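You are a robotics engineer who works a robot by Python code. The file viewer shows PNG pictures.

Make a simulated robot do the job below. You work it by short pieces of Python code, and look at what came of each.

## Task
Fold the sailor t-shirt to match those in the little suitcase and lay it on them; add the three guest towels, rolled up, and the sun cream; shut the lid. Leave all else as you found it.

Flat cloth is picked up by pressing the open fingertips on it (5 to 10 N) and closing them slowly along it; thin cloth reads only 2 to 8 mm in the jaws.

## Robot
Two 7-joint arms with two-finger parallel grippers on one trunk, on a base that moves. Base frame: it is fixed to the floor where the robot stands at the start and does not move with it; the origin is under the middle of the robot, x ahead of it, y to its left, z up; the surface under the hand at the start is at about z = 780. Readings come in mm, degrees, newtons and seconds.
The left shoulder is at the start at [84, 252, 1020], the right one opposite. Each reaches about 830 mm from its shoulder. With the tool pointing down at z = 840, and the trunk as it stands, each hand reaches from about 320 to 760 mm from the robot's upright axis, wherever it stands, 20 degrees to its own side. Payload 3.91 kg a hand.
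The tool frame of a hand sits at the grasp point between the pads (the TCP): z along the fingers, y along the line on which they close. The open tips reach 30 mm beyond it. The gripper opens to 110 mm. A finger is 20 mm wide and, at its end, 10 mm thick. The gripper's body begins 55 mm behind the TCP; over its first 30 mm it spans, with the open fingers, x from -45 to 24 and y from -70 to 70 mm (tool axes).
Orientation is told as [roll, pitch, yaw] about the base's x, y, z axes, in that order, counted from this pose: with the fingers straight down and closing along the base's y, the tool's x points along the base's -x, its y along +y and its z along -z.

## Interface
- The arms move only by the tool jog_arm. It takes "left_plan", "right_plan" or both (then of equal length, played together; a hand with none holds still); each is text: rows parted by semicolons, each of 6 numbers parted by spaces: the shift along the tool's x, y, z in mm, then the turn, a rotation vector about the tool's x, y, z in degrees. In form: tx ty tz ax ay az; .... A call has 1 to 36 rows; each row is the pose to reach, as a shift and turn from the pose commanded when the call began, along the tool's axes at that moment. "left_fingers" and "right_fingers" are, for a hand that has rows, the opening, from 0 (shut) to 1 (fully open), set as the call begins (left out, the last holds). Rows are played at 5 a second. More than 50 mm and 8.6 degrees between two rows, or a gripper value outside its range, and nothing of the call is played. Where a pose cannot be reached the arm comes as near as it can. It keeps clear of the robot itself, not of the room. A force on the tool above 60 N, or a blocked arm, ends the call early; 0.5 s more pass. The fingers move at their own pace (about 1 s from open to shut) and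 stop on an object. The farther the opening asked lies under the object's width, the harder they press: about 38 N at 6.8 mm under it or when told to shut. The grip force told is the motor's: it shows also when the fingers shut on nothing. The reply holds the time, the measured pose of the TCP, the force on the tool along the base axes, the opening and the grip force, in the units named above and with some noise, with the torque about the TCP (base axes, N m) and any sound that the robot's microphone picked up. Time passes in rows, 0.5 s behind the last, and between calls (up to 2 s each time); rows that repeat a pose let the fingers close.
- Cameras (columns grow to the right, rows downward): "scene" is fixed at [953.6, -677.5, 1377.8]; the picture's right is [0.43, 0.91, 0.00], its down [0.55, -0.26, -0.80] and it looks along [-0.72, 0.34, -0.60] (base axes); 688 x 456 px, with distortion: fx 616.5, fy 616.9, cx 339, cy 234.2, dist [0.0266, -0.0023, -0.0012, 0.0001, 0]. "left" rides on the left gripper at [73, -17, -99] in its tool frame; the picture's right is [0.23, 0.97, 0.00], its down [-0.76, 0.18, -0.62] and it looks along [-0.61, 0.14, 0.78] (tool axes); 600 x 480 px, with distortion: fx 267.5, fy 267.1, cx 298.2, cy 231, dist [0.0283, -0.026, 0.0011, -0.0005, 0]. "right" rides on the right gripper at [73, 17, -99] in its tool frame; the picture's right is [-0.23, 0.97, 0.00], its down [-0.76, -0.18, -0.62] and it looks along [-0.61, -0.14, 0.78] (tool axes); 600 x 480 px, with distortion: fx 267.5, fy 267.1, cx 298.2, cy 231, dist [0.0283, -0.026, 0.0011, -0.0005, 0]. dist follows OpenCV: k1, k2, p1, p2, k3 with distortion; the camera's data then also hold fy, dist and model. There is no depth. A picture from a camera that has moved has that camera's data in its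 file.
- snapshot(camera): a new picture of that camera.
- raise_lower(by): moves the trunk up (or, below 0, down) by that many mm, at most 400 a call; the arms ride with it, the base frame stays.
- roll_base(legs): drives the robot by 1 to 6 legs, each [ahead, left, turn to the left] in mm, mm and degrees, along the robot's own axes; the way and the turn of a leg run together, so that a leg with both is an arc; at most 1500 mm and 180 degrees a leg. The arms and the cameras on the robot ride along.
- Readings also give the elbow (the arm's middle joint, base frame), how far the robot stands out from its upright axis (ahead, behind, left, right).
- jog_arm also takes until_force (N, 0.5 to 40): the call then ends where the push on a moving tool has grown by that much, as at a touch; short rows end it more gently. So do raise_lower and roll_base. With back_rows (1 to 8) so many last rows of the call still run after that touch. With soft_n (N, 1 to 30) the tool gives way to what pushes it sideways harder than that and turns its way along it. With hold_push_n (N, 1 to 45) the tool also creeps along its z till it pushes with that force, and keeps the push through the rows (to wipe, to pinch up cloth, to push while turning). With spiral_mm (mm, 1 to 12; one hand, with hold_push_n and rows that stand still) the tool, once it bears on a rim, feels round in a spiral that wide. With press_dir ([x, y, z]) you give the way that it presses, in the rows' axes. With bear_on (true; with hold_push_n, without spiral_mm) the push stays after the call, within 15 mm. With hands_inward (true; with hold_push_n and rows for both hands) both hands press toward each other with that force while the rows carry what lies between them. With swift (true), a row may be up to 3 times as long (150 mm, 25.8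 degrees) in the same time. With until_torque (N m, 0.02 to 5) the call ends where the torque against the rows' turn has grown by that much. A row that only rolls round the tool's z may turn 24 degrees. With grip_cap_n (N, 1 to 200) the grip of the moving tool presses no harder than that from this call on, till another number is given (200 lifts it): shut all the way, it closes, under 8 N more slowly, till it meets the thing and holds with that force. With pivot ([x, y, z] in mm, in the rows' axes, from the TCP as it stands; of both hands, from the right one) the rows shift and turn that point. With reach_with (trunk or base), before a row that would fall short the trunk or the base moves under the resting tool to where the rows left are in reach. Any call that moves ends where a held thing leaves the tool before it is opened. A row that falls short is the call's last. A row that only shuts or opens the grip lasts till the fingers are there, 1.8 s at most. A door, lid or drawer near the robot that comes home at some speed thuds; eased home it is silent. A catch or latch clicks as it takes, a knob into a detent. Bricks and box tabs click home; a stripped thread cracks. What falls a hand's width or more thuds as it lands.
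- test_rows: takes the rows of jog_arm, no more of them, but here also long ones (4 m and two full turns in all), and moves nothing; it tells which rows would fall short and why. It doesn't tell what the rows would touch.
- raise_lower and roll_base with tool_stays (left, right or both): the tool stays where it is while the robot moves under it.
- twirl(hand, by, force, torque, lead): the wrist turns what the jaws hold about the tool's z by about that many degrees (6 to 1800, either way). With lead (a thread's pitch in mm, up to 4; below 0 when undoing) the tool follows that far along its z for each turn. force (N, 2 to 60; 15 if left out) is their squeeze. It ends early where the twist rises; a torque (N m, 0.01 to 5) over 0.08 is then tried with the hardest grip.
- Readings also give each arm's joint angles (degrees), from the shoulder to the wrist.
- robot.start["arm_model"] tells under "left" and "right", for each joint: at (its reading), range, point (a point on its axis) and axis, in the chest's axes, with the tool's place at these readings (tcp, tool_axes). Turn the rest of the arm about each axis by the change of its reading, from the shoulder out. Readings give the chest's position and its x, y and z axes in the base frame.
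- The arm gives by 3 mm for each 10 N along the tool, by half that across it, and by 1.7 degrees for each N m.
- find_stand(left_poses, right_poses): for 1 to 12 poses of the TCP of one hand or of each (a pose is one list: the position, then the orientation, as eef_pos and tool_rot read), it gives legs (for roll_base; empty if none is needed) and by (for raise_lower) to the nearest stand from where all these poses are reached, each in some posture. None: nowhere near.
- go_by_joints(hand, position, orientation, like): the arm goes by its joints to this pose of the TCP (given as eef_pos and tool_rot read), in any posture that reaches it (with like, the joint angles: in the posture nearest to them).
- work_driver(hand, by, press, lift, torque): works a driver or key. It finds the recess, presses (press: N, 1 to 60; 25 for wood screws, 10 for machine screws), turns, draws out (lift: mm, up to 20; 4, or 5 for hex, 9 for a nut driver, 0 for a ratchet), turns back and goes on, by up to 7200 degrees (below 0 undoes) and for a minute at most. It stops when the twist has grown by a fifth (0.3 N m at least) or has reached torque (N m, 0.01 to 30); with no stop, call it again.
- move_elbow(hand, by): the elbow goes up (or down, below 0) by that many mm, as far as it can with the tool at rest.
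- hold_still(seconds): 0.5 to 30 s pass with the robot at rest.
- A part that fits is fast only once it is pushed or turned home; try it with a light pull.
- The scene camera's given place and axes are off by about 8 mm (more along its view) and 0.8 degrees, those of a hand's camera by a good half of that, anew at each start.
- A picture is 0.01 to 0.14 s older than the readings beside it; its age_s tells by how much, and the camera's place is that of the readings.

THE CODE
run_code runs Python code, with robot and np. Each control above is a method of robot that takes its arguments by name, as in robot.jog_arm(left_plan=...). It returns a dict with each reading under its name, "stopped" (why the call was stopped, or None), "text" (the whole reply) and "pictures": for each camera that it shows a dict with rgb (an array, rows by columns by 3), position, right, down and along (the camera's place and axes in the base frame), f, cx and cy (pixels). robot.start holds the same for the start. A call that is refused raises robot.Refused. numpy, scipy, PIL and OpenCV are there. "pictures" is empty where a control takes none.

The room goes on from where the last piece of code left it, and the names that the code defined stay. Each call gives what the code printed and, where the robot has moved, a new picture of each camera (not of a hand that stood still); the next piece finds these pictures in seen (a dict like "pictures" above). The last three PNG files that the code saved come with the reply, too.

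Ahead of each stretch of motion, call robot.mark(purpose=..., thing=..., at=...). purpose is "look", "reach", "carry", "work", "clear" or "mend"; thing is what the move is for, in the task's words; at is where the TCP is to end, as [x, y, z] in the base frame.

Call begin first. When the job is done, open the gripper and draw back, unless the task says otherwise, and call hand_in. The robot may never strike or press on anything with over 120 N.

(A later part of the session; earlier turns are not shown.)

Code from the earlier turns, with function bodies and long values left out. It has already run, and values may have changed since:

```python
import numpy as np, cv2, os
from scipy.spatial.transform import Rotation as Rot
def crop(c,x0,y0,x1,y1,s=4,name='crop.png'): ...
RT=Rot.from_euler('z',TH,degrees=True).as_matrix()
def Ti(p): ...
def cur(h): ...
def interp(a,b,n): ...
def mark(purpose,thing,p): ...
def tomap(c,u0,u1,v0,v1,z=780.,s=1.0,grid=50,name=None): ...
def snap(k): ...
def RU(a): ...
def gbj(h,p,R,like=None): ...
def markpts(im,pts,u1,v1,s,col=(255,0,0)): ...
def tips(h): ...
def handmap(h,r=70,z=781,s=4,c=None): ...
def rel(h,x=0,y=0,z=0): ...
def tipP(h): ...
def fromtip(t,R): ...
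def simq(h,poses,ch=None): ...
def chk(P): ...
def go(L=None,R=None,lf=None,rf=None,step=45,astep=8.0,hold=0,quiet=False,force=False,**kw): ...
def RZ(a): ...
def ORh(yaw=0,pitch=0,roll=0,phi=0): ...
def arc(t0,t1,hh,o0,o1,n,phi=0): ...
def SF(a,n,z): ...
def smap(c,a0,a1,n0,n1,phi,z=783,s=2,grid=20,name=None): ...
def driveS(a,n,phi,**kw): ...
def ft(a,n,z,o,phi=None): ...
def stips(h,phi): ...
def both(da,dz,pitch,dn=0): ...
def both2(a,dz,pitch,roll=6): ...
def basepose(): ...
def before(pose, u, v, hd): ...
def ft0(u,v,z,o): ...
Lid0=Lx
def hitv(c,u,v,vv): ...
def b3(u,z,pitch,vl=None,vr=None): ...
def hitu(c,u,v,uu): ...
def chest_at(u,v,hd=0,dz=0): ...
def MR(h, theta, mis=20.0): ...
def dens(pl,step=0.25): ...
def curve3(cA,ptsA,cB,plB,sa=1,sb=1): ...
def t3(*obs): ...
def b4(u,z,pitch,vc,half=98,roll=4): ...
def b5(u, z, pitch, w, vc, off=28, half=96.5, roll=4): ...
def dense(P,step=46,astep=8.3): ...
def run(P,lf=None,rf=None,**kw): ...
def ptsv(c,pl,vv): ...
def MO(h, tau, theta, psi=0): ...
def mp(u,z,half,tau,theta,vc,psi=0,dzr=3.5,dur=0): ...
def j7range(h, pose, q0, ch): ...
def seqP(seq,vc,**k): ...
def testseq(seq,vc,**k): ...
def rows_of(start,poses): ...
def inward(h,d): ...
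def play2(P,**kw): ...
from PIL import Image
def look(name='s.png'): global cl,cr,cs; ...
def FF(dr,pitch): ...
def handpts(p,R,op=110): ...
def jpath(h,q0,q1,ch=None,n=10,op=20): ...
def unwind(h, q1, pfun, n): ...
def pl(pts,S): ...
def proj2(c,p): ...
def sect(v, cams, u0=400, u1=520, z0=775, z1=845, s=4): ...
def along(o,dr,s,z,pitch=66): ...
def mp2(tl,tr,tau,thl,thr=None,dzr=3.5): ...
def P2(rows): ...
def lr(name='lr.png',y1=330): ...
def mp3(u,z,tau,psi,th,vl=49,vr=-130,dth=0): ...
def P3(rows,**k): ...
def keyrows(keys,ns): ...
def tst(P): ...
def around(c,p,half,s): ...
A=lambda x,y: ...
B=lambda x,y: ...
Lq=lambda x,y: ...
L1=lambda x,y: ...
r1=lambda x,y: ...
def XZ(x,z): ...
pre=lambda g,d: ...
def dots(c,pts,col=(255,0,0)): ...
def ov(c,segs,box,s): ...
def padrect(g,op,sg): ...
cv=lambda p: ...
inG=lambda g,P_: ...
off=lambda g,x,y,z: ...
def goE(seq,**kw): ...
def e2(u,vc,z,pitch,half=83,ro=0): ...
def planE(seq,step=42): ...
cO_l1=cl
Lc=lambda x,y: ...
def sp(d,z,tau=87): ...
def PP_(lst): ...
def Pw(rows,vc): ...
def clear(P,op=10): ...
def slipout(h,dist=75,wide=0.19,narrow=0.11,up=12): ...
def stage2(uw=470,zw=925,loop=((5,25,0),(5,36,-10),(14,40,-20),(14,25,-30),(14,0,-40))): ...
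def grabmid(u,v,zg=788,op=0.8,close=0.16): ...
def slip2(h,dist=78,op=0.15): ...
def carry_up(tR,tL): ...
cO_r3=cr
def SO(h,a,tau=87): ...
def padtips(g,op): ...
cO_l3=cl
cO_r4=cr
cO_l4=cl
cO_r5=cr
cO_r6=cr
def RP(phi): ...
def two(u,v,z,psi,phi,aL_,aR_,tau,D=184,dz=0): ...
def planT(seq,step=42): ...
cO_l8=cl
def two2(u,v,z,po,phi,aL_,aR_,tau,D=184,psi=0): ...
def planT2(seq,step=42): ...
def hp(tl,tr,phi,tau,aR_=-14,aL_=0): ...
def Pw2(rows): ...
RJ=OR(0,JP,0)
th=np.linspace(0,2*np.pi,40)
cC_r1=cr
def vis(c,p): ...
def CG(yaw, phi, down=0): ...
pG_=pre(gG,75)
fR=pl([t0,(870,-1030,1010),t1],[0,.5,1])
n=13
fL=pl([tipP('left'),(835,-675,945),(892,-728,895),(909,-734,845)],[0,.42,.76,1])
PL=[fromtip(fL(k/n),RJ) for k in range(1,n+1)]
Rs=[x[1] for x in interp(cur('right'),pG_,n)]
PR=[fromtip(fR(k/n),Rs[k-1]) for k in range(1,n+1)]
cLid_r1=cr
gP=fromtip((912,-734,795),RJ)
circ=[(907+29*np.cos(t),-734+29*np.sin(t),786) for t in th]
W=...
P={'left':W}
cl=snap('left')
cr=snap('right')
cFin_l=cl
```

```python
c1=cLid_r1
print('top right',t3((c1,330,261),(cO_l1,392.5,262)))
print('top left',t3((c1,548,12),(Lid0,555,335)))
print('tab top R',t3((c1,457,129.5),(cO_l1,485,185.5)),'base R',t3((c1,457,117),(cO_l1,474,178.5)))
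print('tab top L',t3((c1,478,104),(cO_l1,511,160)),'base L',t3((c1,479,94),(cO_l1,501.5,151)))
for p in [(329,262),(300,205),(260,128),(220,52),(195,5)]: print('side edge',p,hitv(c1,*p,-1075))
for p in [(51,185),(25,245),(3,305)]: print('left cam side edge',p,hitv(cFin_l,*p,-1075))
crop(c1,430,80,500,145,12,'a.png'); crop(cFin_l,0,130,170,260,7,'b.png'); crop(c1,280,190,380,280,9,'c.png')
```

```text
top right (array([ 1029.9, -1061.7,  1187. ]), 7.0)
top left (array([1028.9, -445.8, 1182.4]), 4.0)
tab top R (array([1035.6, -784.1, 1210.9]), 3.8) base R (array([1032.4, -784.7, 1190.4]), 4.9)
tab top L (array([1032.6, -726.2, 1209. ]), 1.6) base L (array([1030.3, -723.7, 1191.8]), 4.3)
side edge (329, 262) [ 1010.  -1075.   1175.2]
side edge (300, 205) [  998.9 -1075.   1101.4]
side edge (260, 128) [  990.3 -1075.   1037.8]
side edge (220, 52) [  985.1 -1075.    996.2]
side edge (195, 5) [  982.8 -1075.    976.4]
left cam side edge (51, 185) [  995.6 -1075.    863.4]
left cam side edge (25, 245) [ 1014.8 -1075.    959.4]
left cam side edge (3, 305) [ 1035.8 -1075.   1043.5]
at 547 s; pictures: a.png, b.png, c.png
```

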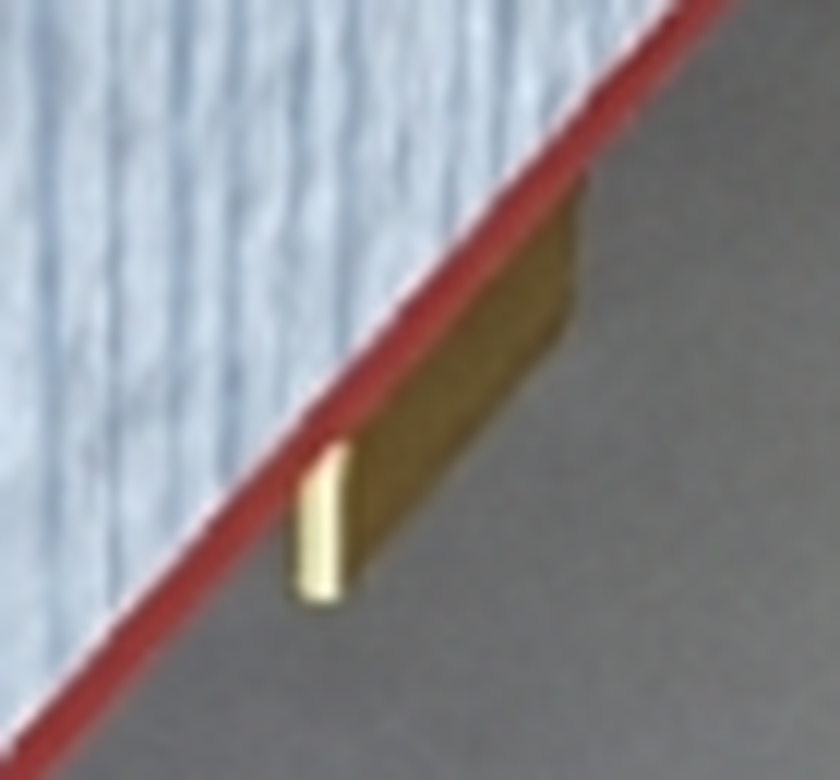

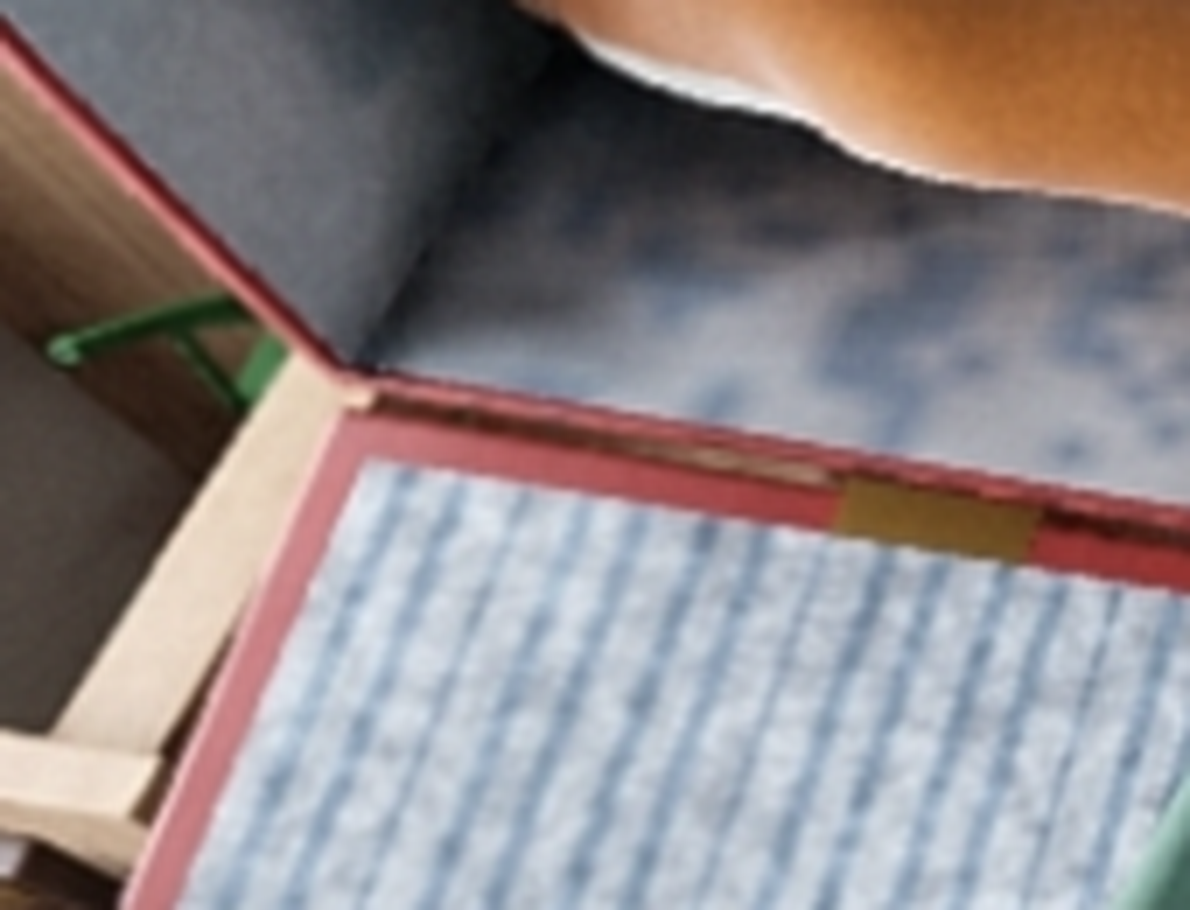

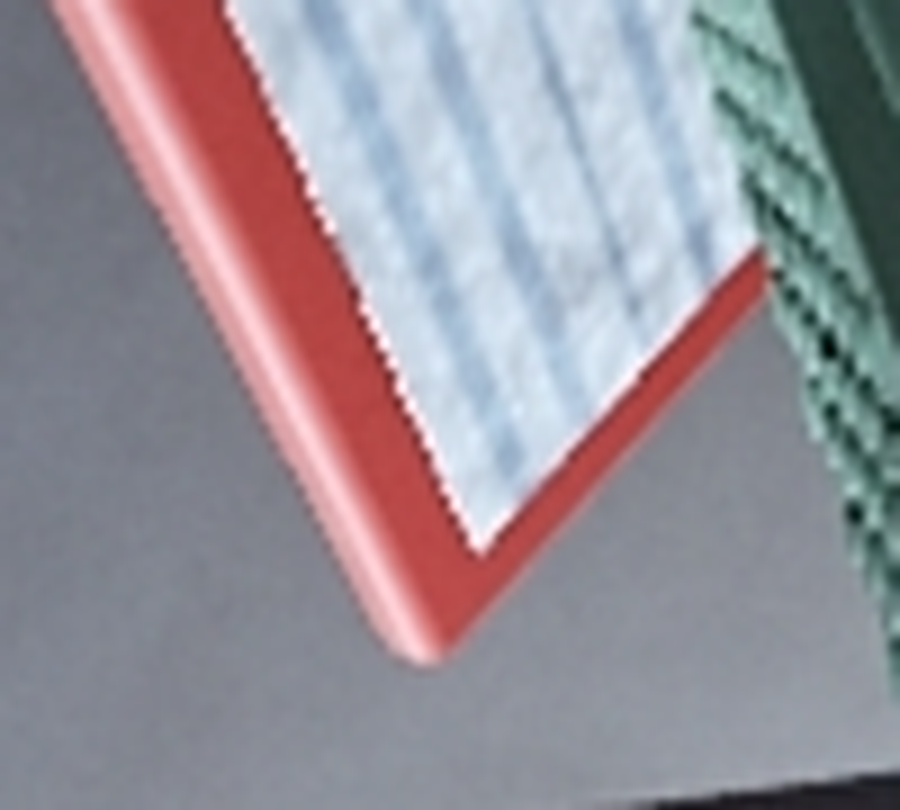

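```python
from scipy.optimize import least_squares
def lidpt(x,r,v,n=0,phi=None):
    ph=np.radians(x[2] if phi is None else phi)
    return (x[0]-r*np.cos(ph)+n*np.sin(ph),v,x[1]+r*np.sin(ph)+n*np.cos(ph))
print('front right top',t3((cO_r3,286,171),(cO_r4,381,23)),t3((cO_r4,381,23),(cO_r5,379,7)))
x0=[974,868,99.8,326,-1065,-447]
def lidsegs(x,phi=None):
    L=x[3]; vr,vl=x[4],x[5]; vm=(vr+vl)/2
    def line(a,b): return [tuple(np.array(a)+(np.array(b)-np.array(a))*s) for s in np.linspace(0,1,30)]
    c=[lidpt(x,4,vr,0,phi),lidpt(x,L,vr,0,phi),lidpt(x,L,vl,0,phi),lidpt(x,4,vl,0,phi)]
    tb=[lidpt(x,L,vm-30,0,phi),lidpt(x,L+22,vm-30,0,phi),lidpt(x,L+22,vm+30,0,phi),lidpt(x,L,vm+30,0,phi)]
    return [line(c[i],c[(i+1)%4]) for i in range(4)]+[tb]
def drawlid(c,x,phi=None,extra=[],s=2):
    segs=[]
    for sg in lidsegs(x,phi)+extra:
        q=[p for p in sg if vis(c,p)]
        if len(q)>1: segs.append((q,(0,255,0)))
    H,W=c['rgb'].shape[:2]; return ov(c,segs,(0,0,W,H),s)
rim=[[(974-326*s,-1065,868) for s in np.linspace(0,1,30)],[(648,-1065+618*s,868) for s in np.linspace(0,1,30)],[(974-326*s,-447,868) for s in np.linspace(0,1,30)]]
Image.fromarray(np.hstack([drawlid(c1,x0,extra=rim)[:640],drawlid(cC_r1,x0,extra=rim)[:640]])).save('a.png')
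Image.fromarray(np.hstack([drawlid(cO_r3,x0,extra=rim)[:700],drawlid(cFin_l,x0,extra=rim)[:700]])).save('b.png')
Image.fromarray(np.hstack([drawlid(cO_l1,x0,extra=rim)[:640],drawlid(cO_l8,x0,extra=rim)[:640]])).save('c.png')
```

```text
front right top (array([  657.7, -1070.8,   881.6]), 4.5) (array([  667.3, -1038.6,  1065.1]), 27.2)
at 547 s; pictures: none, as the robot has not moved
```

```python
Image.fromarray(np.hstack([drawlid(c1,x0,extra=rim,s=1.5)[:480],drawlid(cC_r1,x0,extra=rim,s=1.5)[:480]])).save('a.png')
Image.fromarray(np.hstack([drawlid(cO_r3,x0,extra=rim,s=1.5)[:520],drawlid(cFin_l,x0,extra=rim,s=1.5)[:520]])).save('b.png')
Image.fromarray(np.hstack([drawlid(cO_l1,x0,extra=rim,s=1.5)[:480],drawlid(cO_l8,x0,extra=rim,s=1.5)[:480]])).save('c.png')
```

```text
at 547 s; pictures: a.png, b.png, c.png
```

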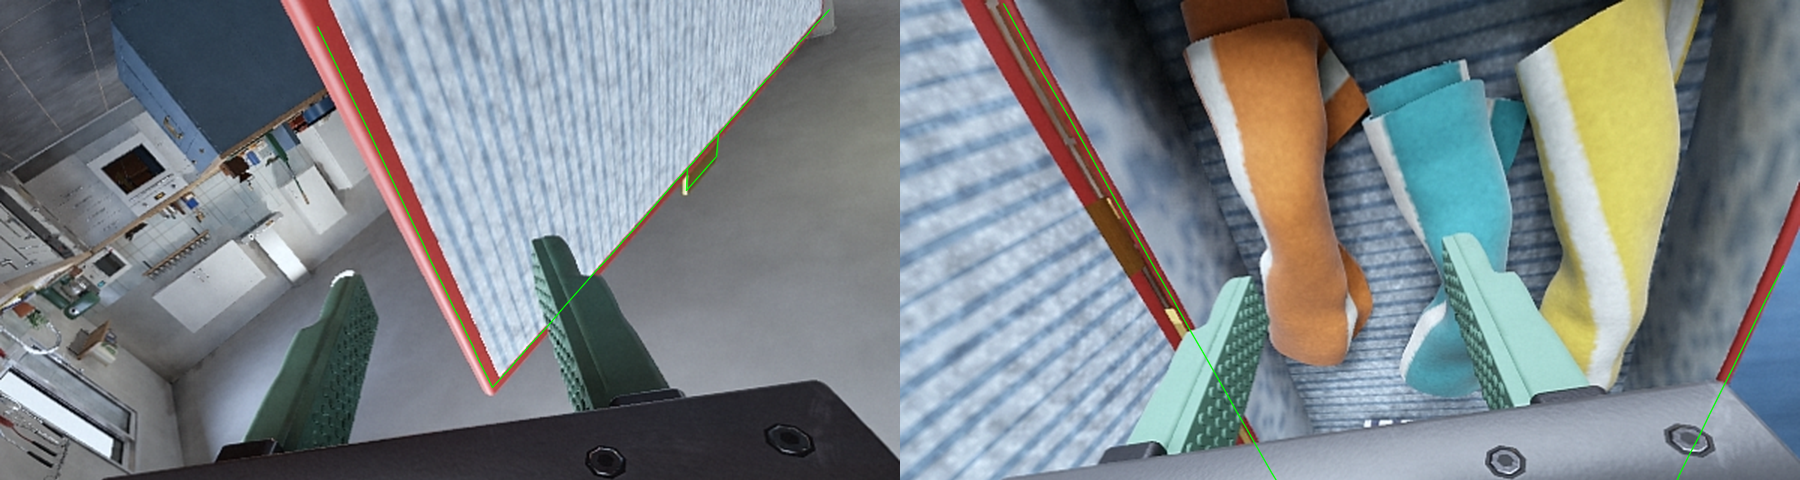

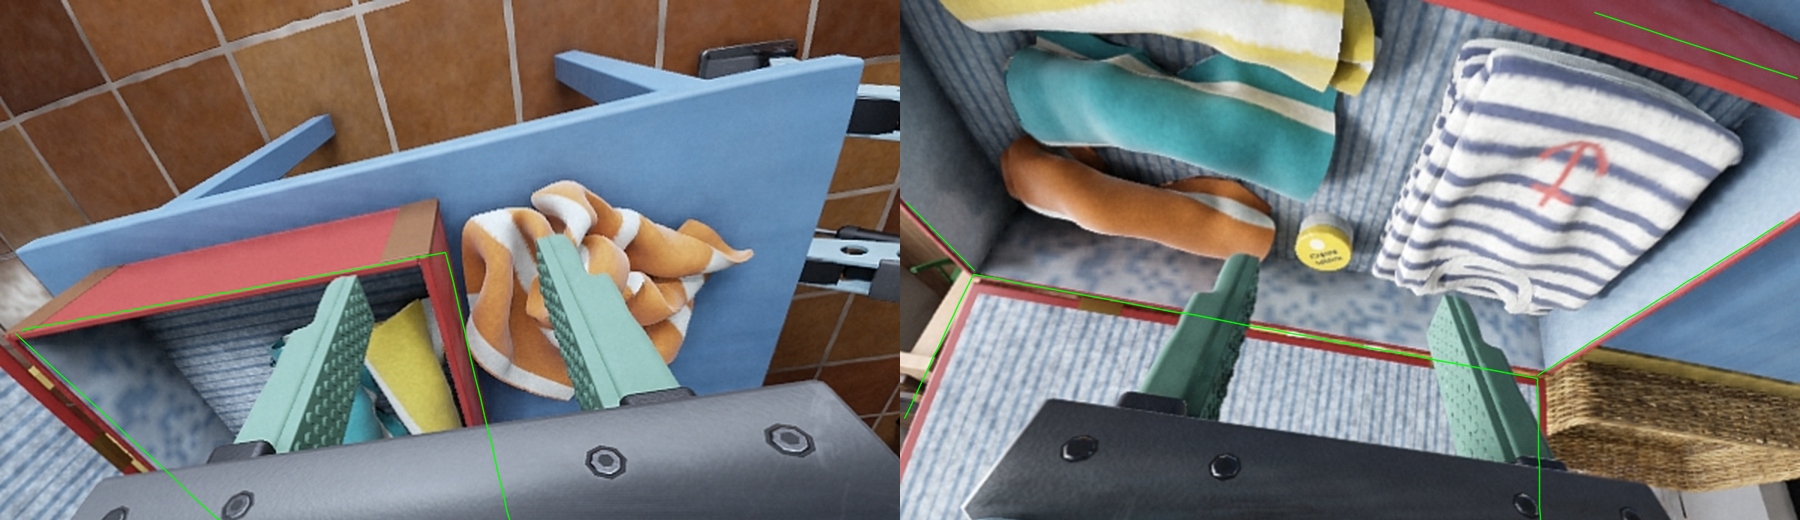

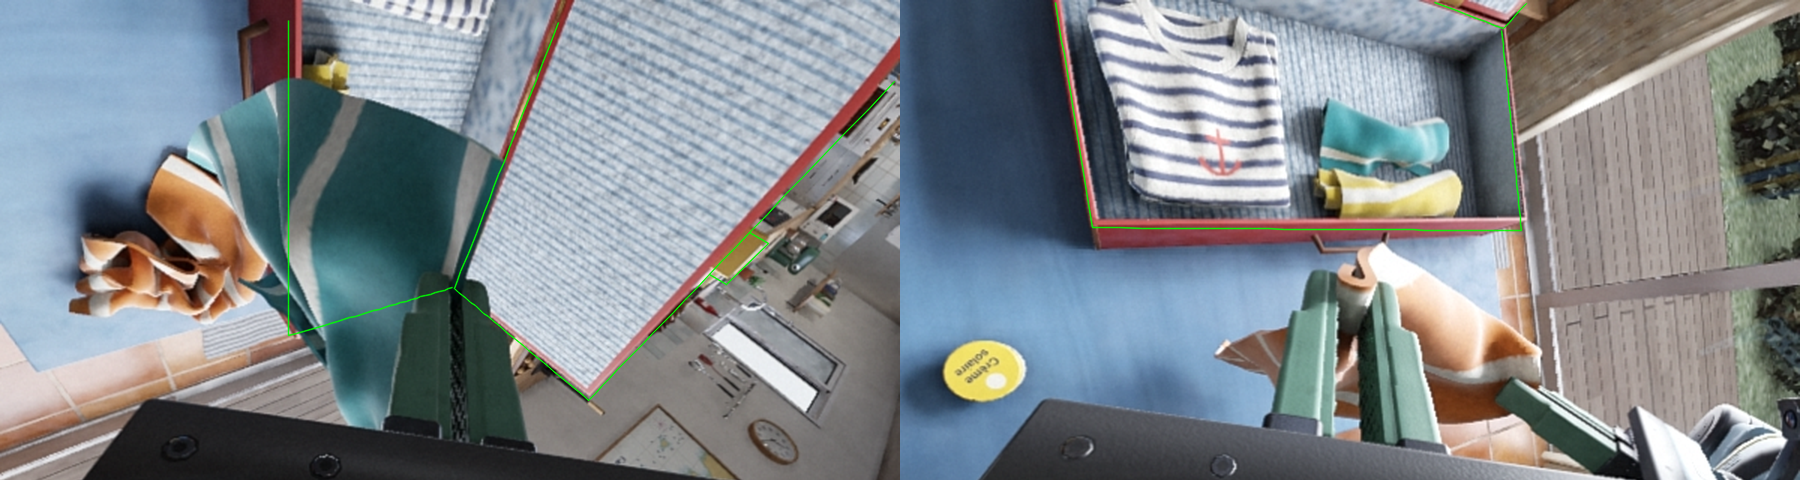

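```python
XL=[974,878,100,319,-1067,-447]
def cage(phi,w,r=185,s=18):
    yaw=np.interp(phi,[10,30,45,60,70,80,90,100],[78,76,70,62,56,50,45,42])
    R=CG(yaw,phi); Rt=RT.T@R; f=Rt[:,2]; p=np.radians(phi); n=np.array([np.sin(p),0,np.cos(p)])
    c=Rt[:,1]*np.sign(Rt[:,1]@n)
    return fromtip(np.array(lidpt(XL,r,XL[4],8,phi))+s*f-w/2*c,R)
g0=cage(100,40); print(Ti(g0[0]+g0[1][:,2]*30))
RW=MO('left',6,0,22); wL=fromtip((598,-748,962),RW)
n=10
fL=pl([tipP('left'),(650,-738,990),(598,-748,962)],[0,.5,1]); Rs=[x[1] for x in interp(cur('left'),wL,n)]
PL=[fromtip(fL(k/n),Rs[k-1]) for k in range(1,n+1)]
PR=interp(cur('right'),pre(g0,45),4)+interp(pre(g0,45),g0,6)
P={'left':PL,'right':PR}; print(np.degrees(Rot.from_matrix(cur('left')[1].T@RW).magnitude())/n,tst(P)); clear(P,40)
arc=[cage(p,40) for p in np.arange(96,12,-4)]
print(tst({'right':PR+arc}))
for p,x in zip(np.arange(96,12,-4)[::4],simq('right',PR+arc)[10::4]): print(p,x)
def inlid(pt,phi):
    p=np.radians(phi); d=np.array([pt[0]-XL[0],pt[2]-XL[1]]); return (round(d@[-np.cos(p),np.sin(p)]),round(pt[1]),round(d@[np.sin(p),np.cos(p)]))
for p in (100,80,60,30,14): print(p,[inlid(x,p) for x in handpts(*cage(p,40),40) if x[1]>-1085])
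RT2=MO('left',6,0,30)
print(tst({'left':PL+[fromtip((655,-757,955),RT2),fromtip((640,-757,915),RT2),fromtip((638,-757,878),RT2)]}))
print('handle',t3((cO_l3,380,61),(cO_r6,317,38)),t3((cO_l4,439,111),(cO_r4,66,109)))
```

```text
[ 1014.4391413  -1040.58338973  1063.89660144]
8.425572198144588 every row is in reach
left low [990, 983, 978, 972, 967, 959, 951, 936, 918, 901] over case [989, 983, 977, 972, 967, 958, 954, 944, '-', '-']
right low [977, 977, 977, 977, 977, 977, 977, 977, 977, 977] over case [977, 977, 977, 976, 976, 976, 976, 976, 976, 976]
every row is in reach
96 ([117, 36, -58, 44, 139, -42, -60], np.float64(0.0), [538.0, -1180.0, 1002.0], [841.0, -1191.0, 1064.0])
80 ([111, 44, -53, 58, 139, -45, -79], np.float64(0.0), [507.0, -1219.0, 978.0], [805.0, -1209.0, 1057.0])
64 ([104, 48, -47, 64, 142, -55, -98], np.float64(0.0), [485.0, -1238.0, 957.0], [783.0, -1232.0, 1038.0])
48 ([97, 50, -42, 66, 145, -65, -117], np.float64(0.0), [468.0, -1247.0, 936.0], [768.0, -1249.0, 1007.0])
32 ([90, 50, -38, 66, 146, -73, -136], np.float64(0.0), [456.0, -1248.0, 914.0], [760.0, -1260.0, 966.0])
16 ([83, 49, -34, 67, 145, -76, -156], np.float64(0.2), [442.0, -1247.0, 889.0], [749.0, -1263.0, 917.0])
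100 [(233, -1056, -102), (229, -1076, -124), (165, -1043, -102), (161, -1063, -124), (196, -1064, 28), (204, -1021, -13), (176, -1060, 28), (184, -1017, -13)]
80 [(229, -1055, -104), (232, -1078, -123), (161, -1065, -104), (194, -1058, 27), (188, -1020, -19), (174, -1061, 27), (169, -1023, -19)]
60 [(235, -1079, -101), (191, -1052, 24), (185, -1029, -30), (172, -1058, 24), (166, -1034, -30)]
30 [(191, -1049, 20), (190, -1042, -39), (172, -1053, 20), (170, -1046, -39)]
14 [(191, -1048, 19), (190, -1045, -41), (172, -1052, 19), (171, -1049, -41)]
every row is in reach
handle (array([ 627.4, -814.7,  817.2]), 2.6) (array([ 626.4, -811. ,  824.9]), 0.8)
at 547 s; pictures: scene
```

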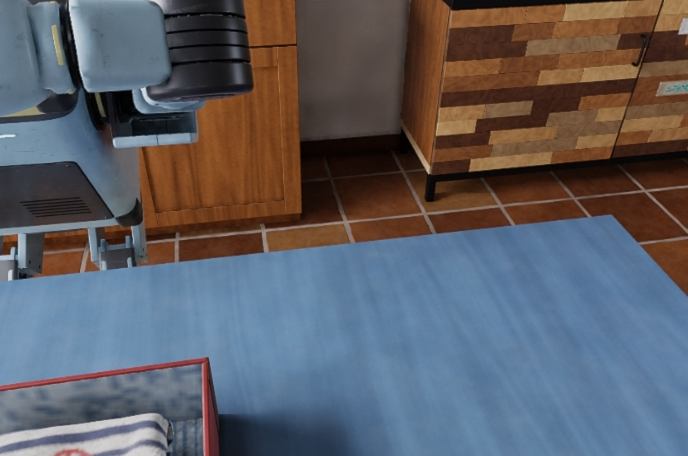

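```python
mark('reach','lid',g0[0])
r=play2(P,lf=0.3,rf=0.52)
cs=snap('scene'); cl=snap('left'); cr=snap('right'); cLid_r2=cr
Image.fromarray(drawlid(cr,XL,s=2)[:640]).save('a.png')
```

```text
| left joints allow a turn about the tool's z of: [360.0, -100.0]
  | right joints allow a turn about the tool's z of: [230.0, -120.0]
l uvz [ 587.2 -719.6  965.9] zaxis [ 0.37 -0.92 -0.11] yaxis [-0.04  0.1  -0.99] F [1.8 0.9 1.3] open 33.7 gf 0.0 q [97, 54, -69, 142, 37, -24, 132] elb [ 456. -247.  933.]
r uvz [  993.  -1060.5  1064.8] zaxis [0.74 0.67 0.  ] yaxis [-0.65  0.72  0.26] F [-0.4 -0.2  0.4] open 57.1 gf 0.0 q [119, 32, -57, 37, 139, -44, -56] elb [  550. -1161.  1008.]
t 550.0 base uv [ 172. -750.] hd -0.2 chest [ 239. -752. 1034.] travel [-282.0, 232.0] out [870.0, 320.0, 580.0, 500.0]
at 550 s; pictures: scene, right, left, a.png
```

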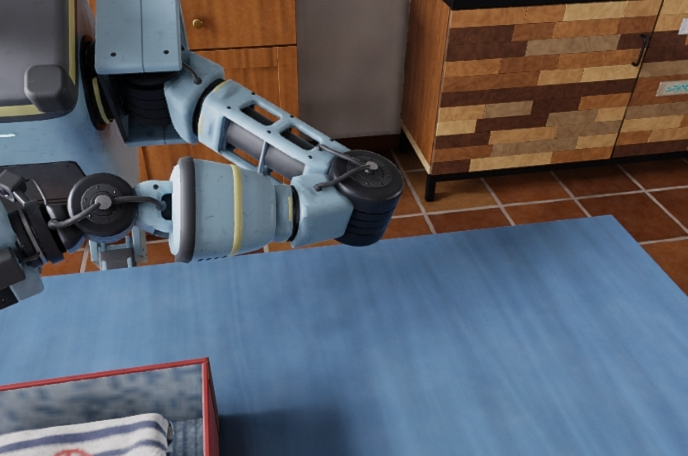

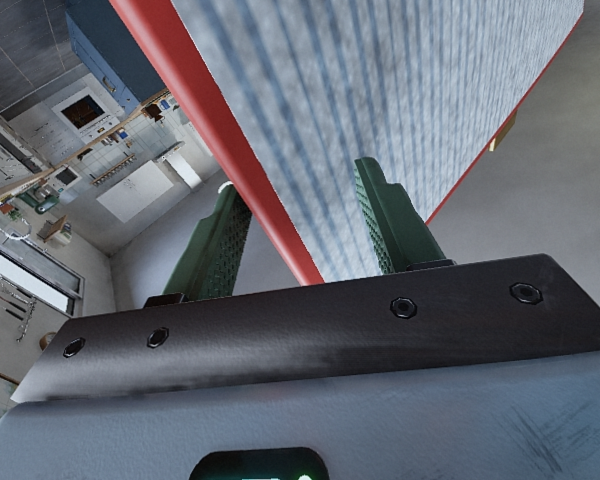

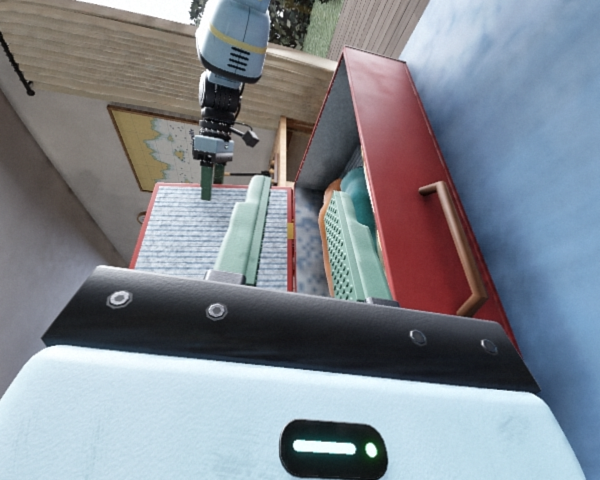

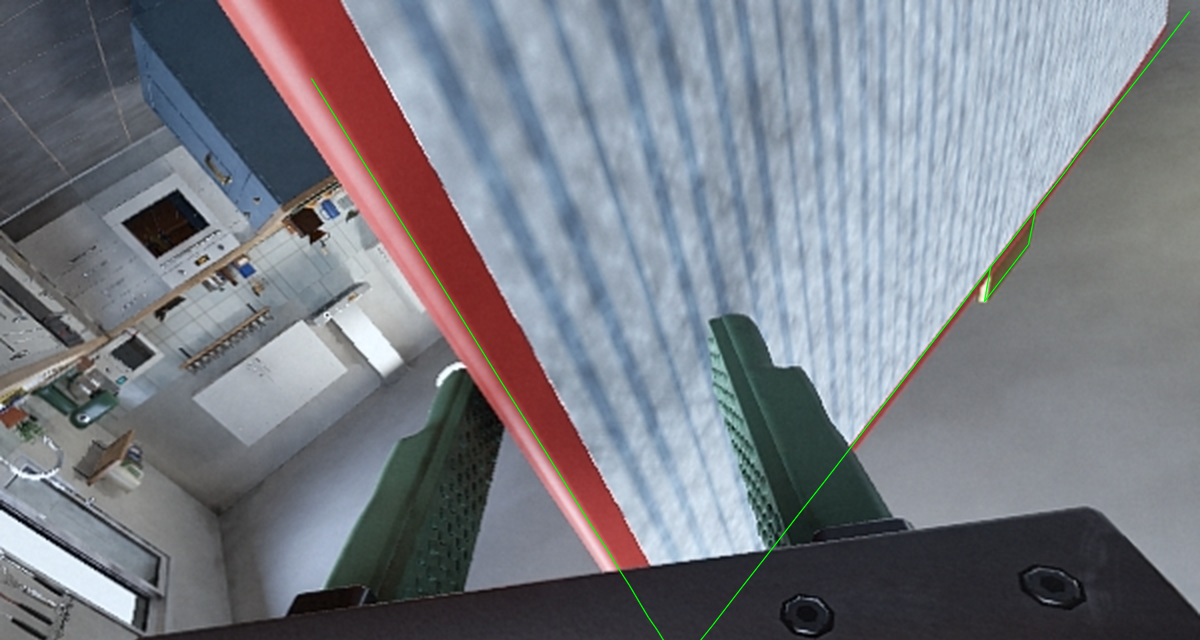

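```python
mark('work','lid',cage(16,24)[0])
P={'right':[cage(p,40) for p in (100,99,97.5,96,94,92,90,88,86,84,82,80)]}
r=play2(P,rf=0.365,until_force=14)
print(r['right_moment'])
cs=snap('scene'); cl=snap('left'); cr=snap('right')
Image.fromarray(drawlid(cr,XL,80,s=2)[:640]).save('a.png'); Image.fromarray(drawlid(cl,XL,80,s=2)[:640]).save('b.png')
```

```text
| right joints allow a turn about the tool's z of: [240.0, -120.0]
  | stopped in row 6 (right hand): the held thing left the tool; the commanded pose is now the measured one
STOPPED: stopped in row 6 (right hand): the held thing left the tool; the commanded pose is now the measured one
l uvz [ 587.1 -719.8  966. ] zaxis [ 0.37 -0.92 -0.11] yaxis [-0.04  0.11 -0.99] F [1.8 0.8 1.4] open 33.7 gf 0.1 q [97, 54, -69, 142, 37, -24, 132] elb [ 456. -247.  933.]
r uvz [  972.6 -1061.7  1063.6] zaxis [ 0.73  0.69 -0.  ] yaxis [-0.68  0.72  0.1 ] F [ 0.8 -3.   0.6] open 40.5 gf 1.3 q [116, 37, -56, 47, 136, -42, -61] elb [  534. -1186.   996.]
t 551.5 base uv [ 172. -750.] hd -0.2 chest [ 239. -752. 1034.] travel [-283.0, 231.0] out [840.0, 320.0, 580.0, 510.0]
[-0.06, 0.06, -0.06]
at 551 s; pictures: scene, right, a.png, b.png
```

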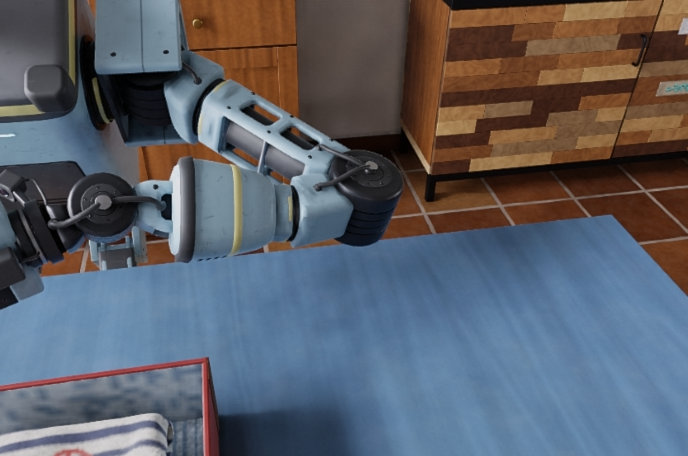

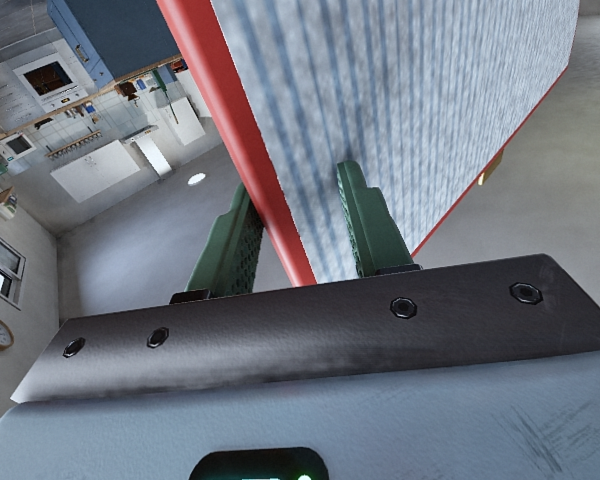

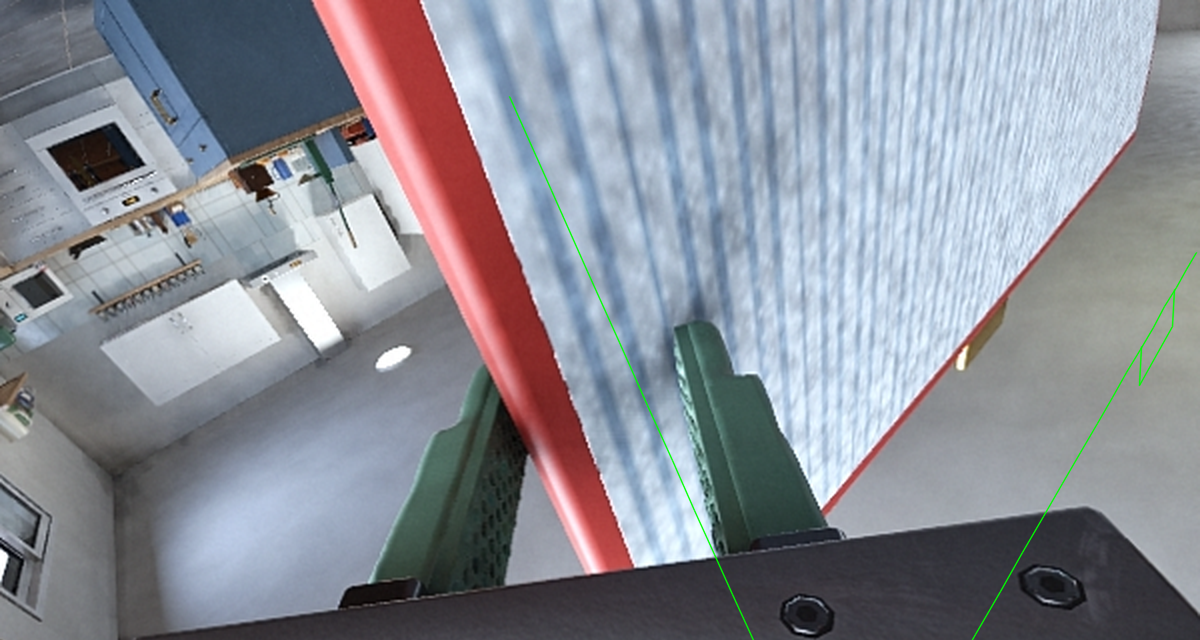

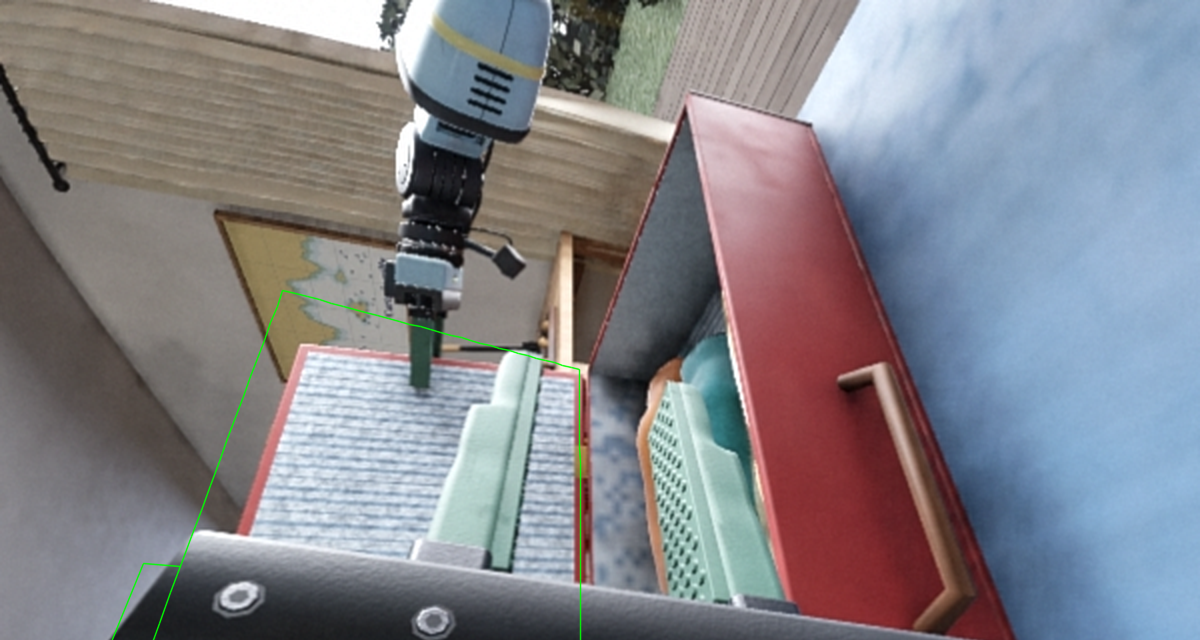

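```python
P={'right':[cage(p,40) for p in (92,90,88,86,83.5,81,78,75,72,68.5,65,62,60)]}
r=play2(P)
print(r['right_moment'])
cs=snap('scene'); cl=snap('left'); cr=snap('right')
Image.fromarray(drawlid(cr,XL,60,s=2)[:640]).save('a.png'); Image.fromarray(drawlid(cl,XL,60,s=2)[:640]).save('b.png')
```

```text
| right joints allow a turn about the tool's z of: [280.0, -80.0]
l uvz [ 587.1 -719.7  966. ] zaxis [ 0.37 -0.92 -0.11] yaxis [-0.04  0.11 -0.99] F [1.8 0.8 1.4] open 33.7 gf 0.2 q [97, 54, -69, 142, 37, -24, 132] elb [ 455. -247.  934.]
r uvz [  867.5 -1069.4  1031.4] zaxis [ 0.47  0.88 -0.  ] yaxis [-0.74  0.39 -0.55] F [-1.7 -0.1 -1. ] open 40.5 gf 1.1 q [101, 48, -42, 65, 140, -59, -101] elb [  481. -1238.   947.]
t 554.6 base uv [ 172. -750.] hd -0.2 chest [ 239. -752. 1034.] travel [-283.0, 231.0] out [740.0, 320.0, 580.0, 560.0]
[-0.1, 0.09, -0.02]
at 555 s; pictures: scene, right, a.png, b.png
```

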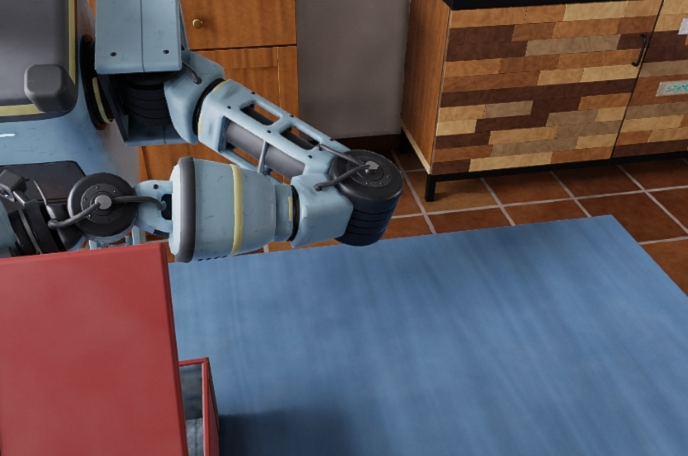

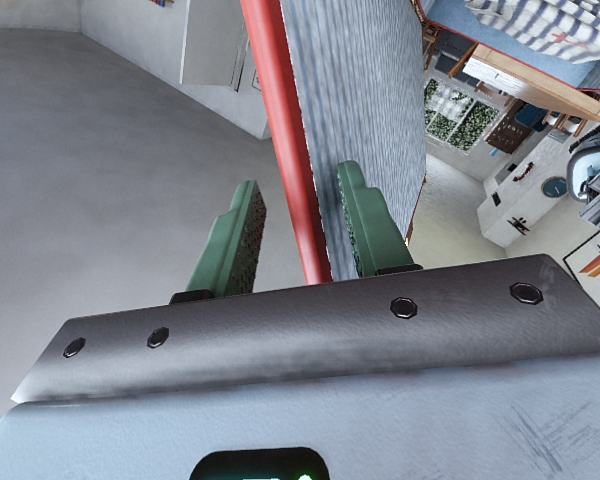

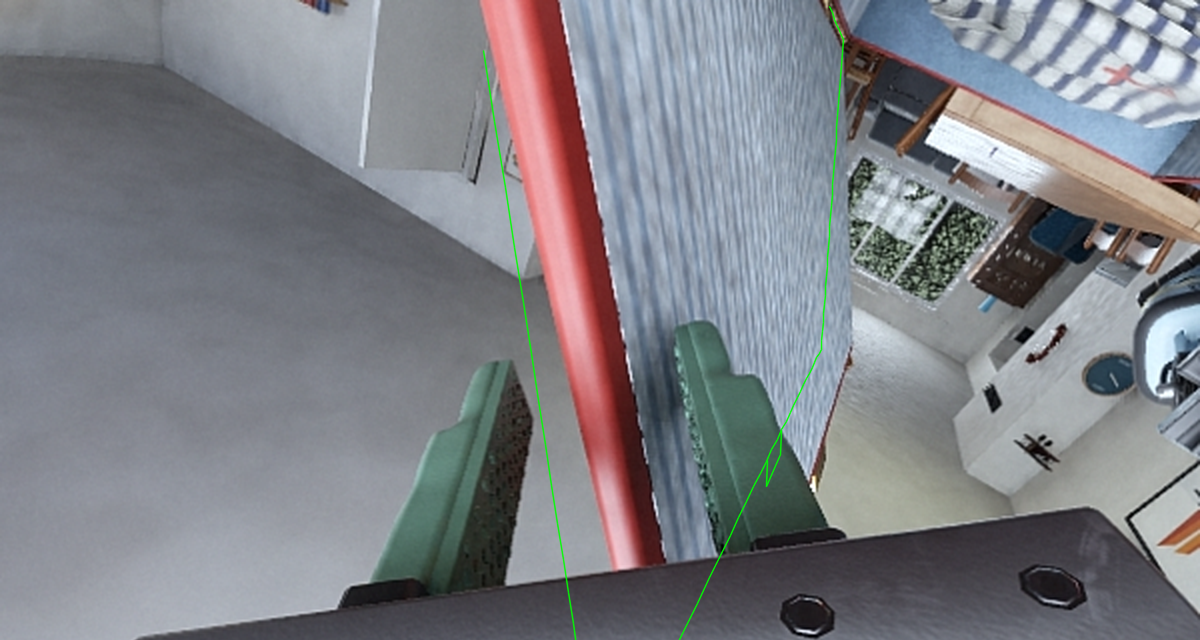

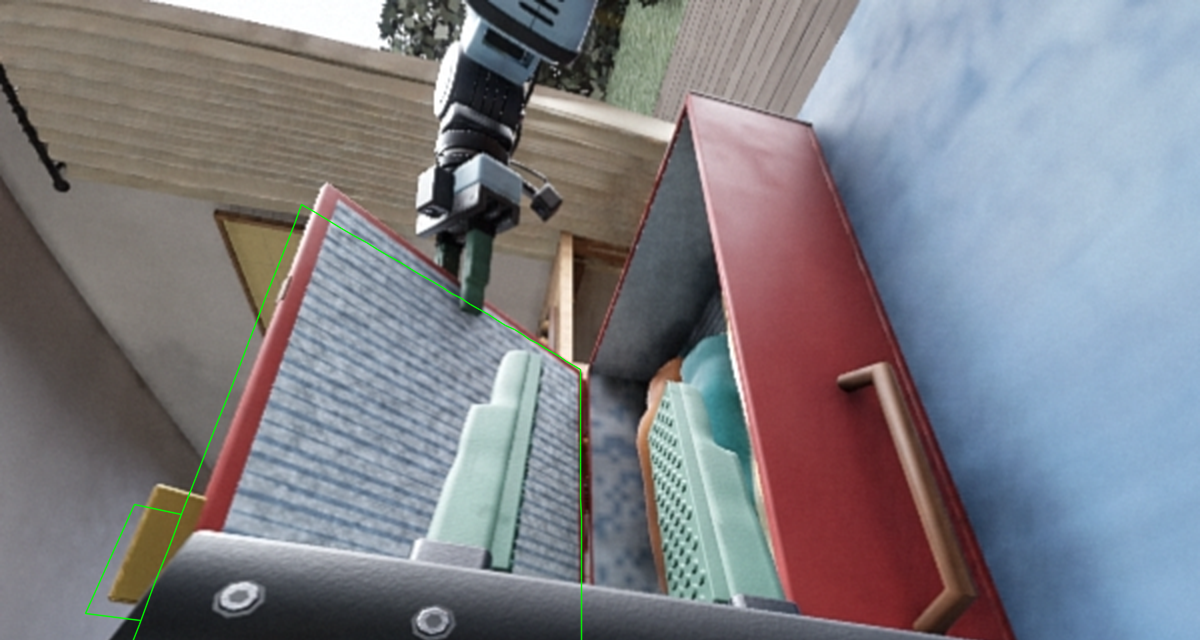

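```python
P={'right':[cage(p,40) for p in (58,55,51,47,43,39,35,31.5,28.5,26,24,22.8)]}
r=play2(P)
cs=snap('scene'); cl=snap('left'); cr=snap('right'); cTab_l=cl; cTab_r=cr
Image.fromarray(drawlid(cr,XL,13,s=2)[:640]).save('a.png'); Image.fromarray(drawlid(cl,XL,13,s=2)[:640]).save('b.png')
```

```text
| right joints allow a turn about the tool's z of: [330.0, -30.0]
l uvz [ 587.3 -719.7  966.1] zaxis [ 0.37 -0.92 -0.11] yaxis [-0.04  0.11 -0.99] F [1.9 0.8 1.4] open 33.7 gf 0.2 q [97, 54, -69, 142, 37, -24, 132] elb [ 456. -247.  934.]
r uvz [  797.2 -1077.2   938.1] zaxis [ 0.23  0.97 -0.  ] yaxis [-0.37  0.09 -0.92] F [-0.5  1.2 -3.3] open 40.5 gf 2.1 q [82, 46, -25, 67, 138, -78, -143] elb [  451. -1235.   882.]
t 557.4 base uv [ 172. -750.] hd -0.2 chest [ 239. -752. 1034.] travel [-283.0, 231.0] out [690.0, 320.0, 580.0, 570.0]
at 557 s; pictures: scene, right, a.png, b.png
```

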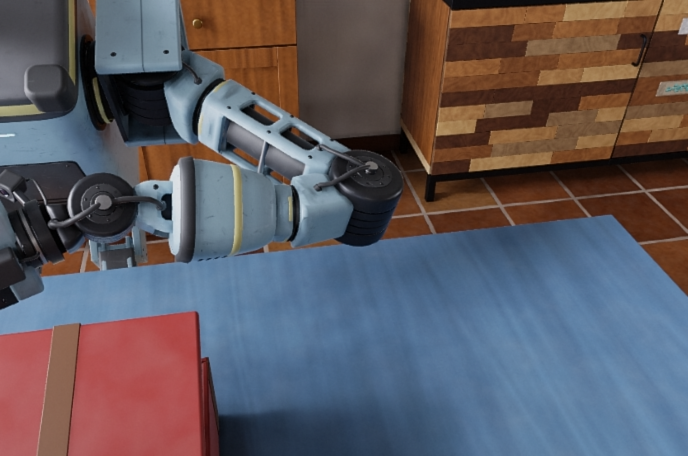

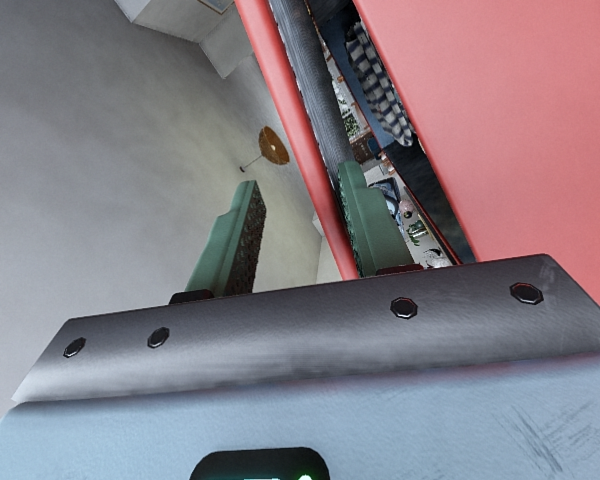

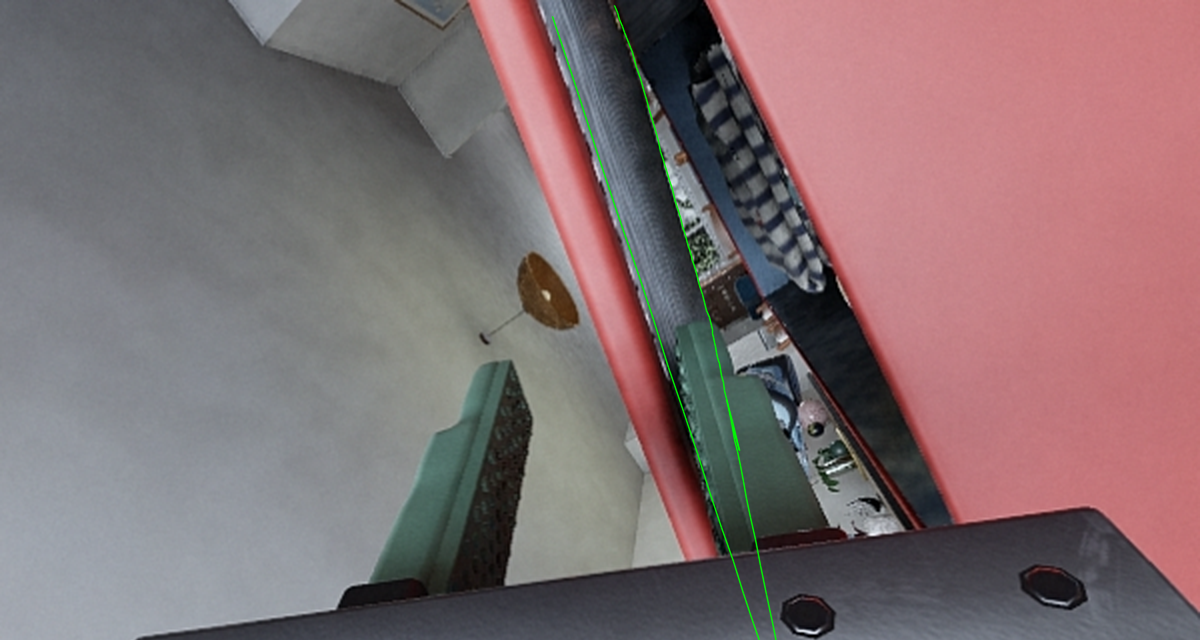

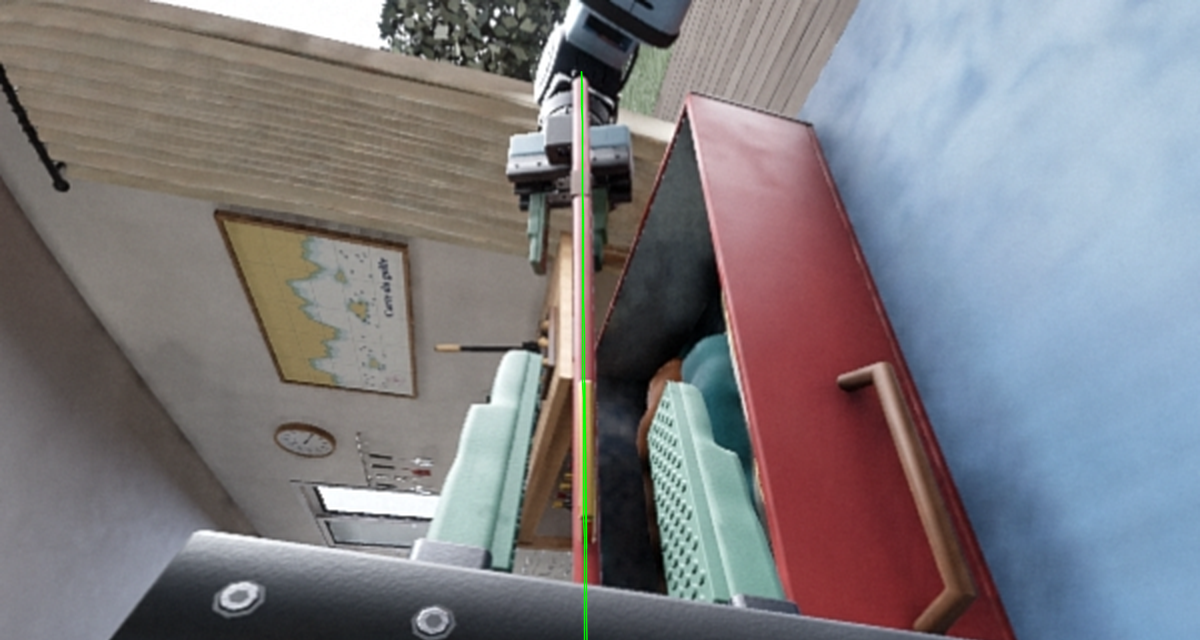

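```python
c=cTab_l; print(Ti(c['position']).round())
crop(c,270,170,330,290,8,'a.png')
def res(y):
    hu,hz,L,tl,v1,v2,vr,p1,p2=y; X=[hu,hz,0]
    o=[]
    def add(cam,p,px,w=1): o.extend(w*(np.array(proj2(cam,p))-np.array(px)))
    h=lambda x,y:(x/2-.25,y/2-.25)
    add(c,lidpt(X,L,vr,0,p1),h(328,184)); add(c,lidpt(X,L,v1,0,p1),h(205,497)); add(c,lidpt(X,L+tl,v1,2,p1),h(158,486)); add(c,lidpt(X,L+tl,v2,2,p1),h(111,600))
    add(c,lidpt(X,L,vr,4,p2),h(581,73)); add(c,lidpt(X,L+tl,v1,3,p2),h(588,381)); add(c,lidpt(X,L+tl,v2,3,p2),h(589,518))
    add(c,(hu-L,vr,hz),h(689,93)); add(c,(hu-L,vr,778),h(812,123)); add(c,(hu,vr,hz),h(590,367),0.5)
    add(cO_l1,lidpt(X,L+tl,v1,2,100),(485,185.5),.4); add(cO_l1,lidpt(X,L+tl,v2,2,100),(511,160),.4); add(cO_l1,lidpt(X,L,v1,0,100),(474,178.5),.4)
    o.append((hu-L-649)/1.5); o.append((v2-v1-60)/3)
    return np.array(o)
s=least_squares(res,[972,876,322,22,-787,-727,-1067,55.5,13]); print(s.x.round(1),np.round(s.fun,1))
YL=s.x; X_=[YL[0],YL[1],0]
print('tab now',np.round(lidpt(X_,YL[2],YL[4],0,YL[8]),1),np.round(lidpt(X_,YL[2]+YL[3],YL[5],0,YL[8]),1))
```

```text
[ 479. -659.  993.]
[  970.3   873.4   316.9    22.2  -786.2  -728.4 -1061.5    54.4    13.2] [-2.2 -0.8  1.2  0.5 -0.4 -0.2 -0.6 -1.4  0.4  0.7 -0.3  0.6  0.1  1.4
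  1.7 -2.   1.   0.  -0.8  1.3 -1.5  1.1 -1.2  0.7 -1.6  1.2  2.9 -0.7]
tab now [ 661.7 -786.2  945.8] [ 640.1 -728.4  950.8]
at 557 s; pictures: a.png
```

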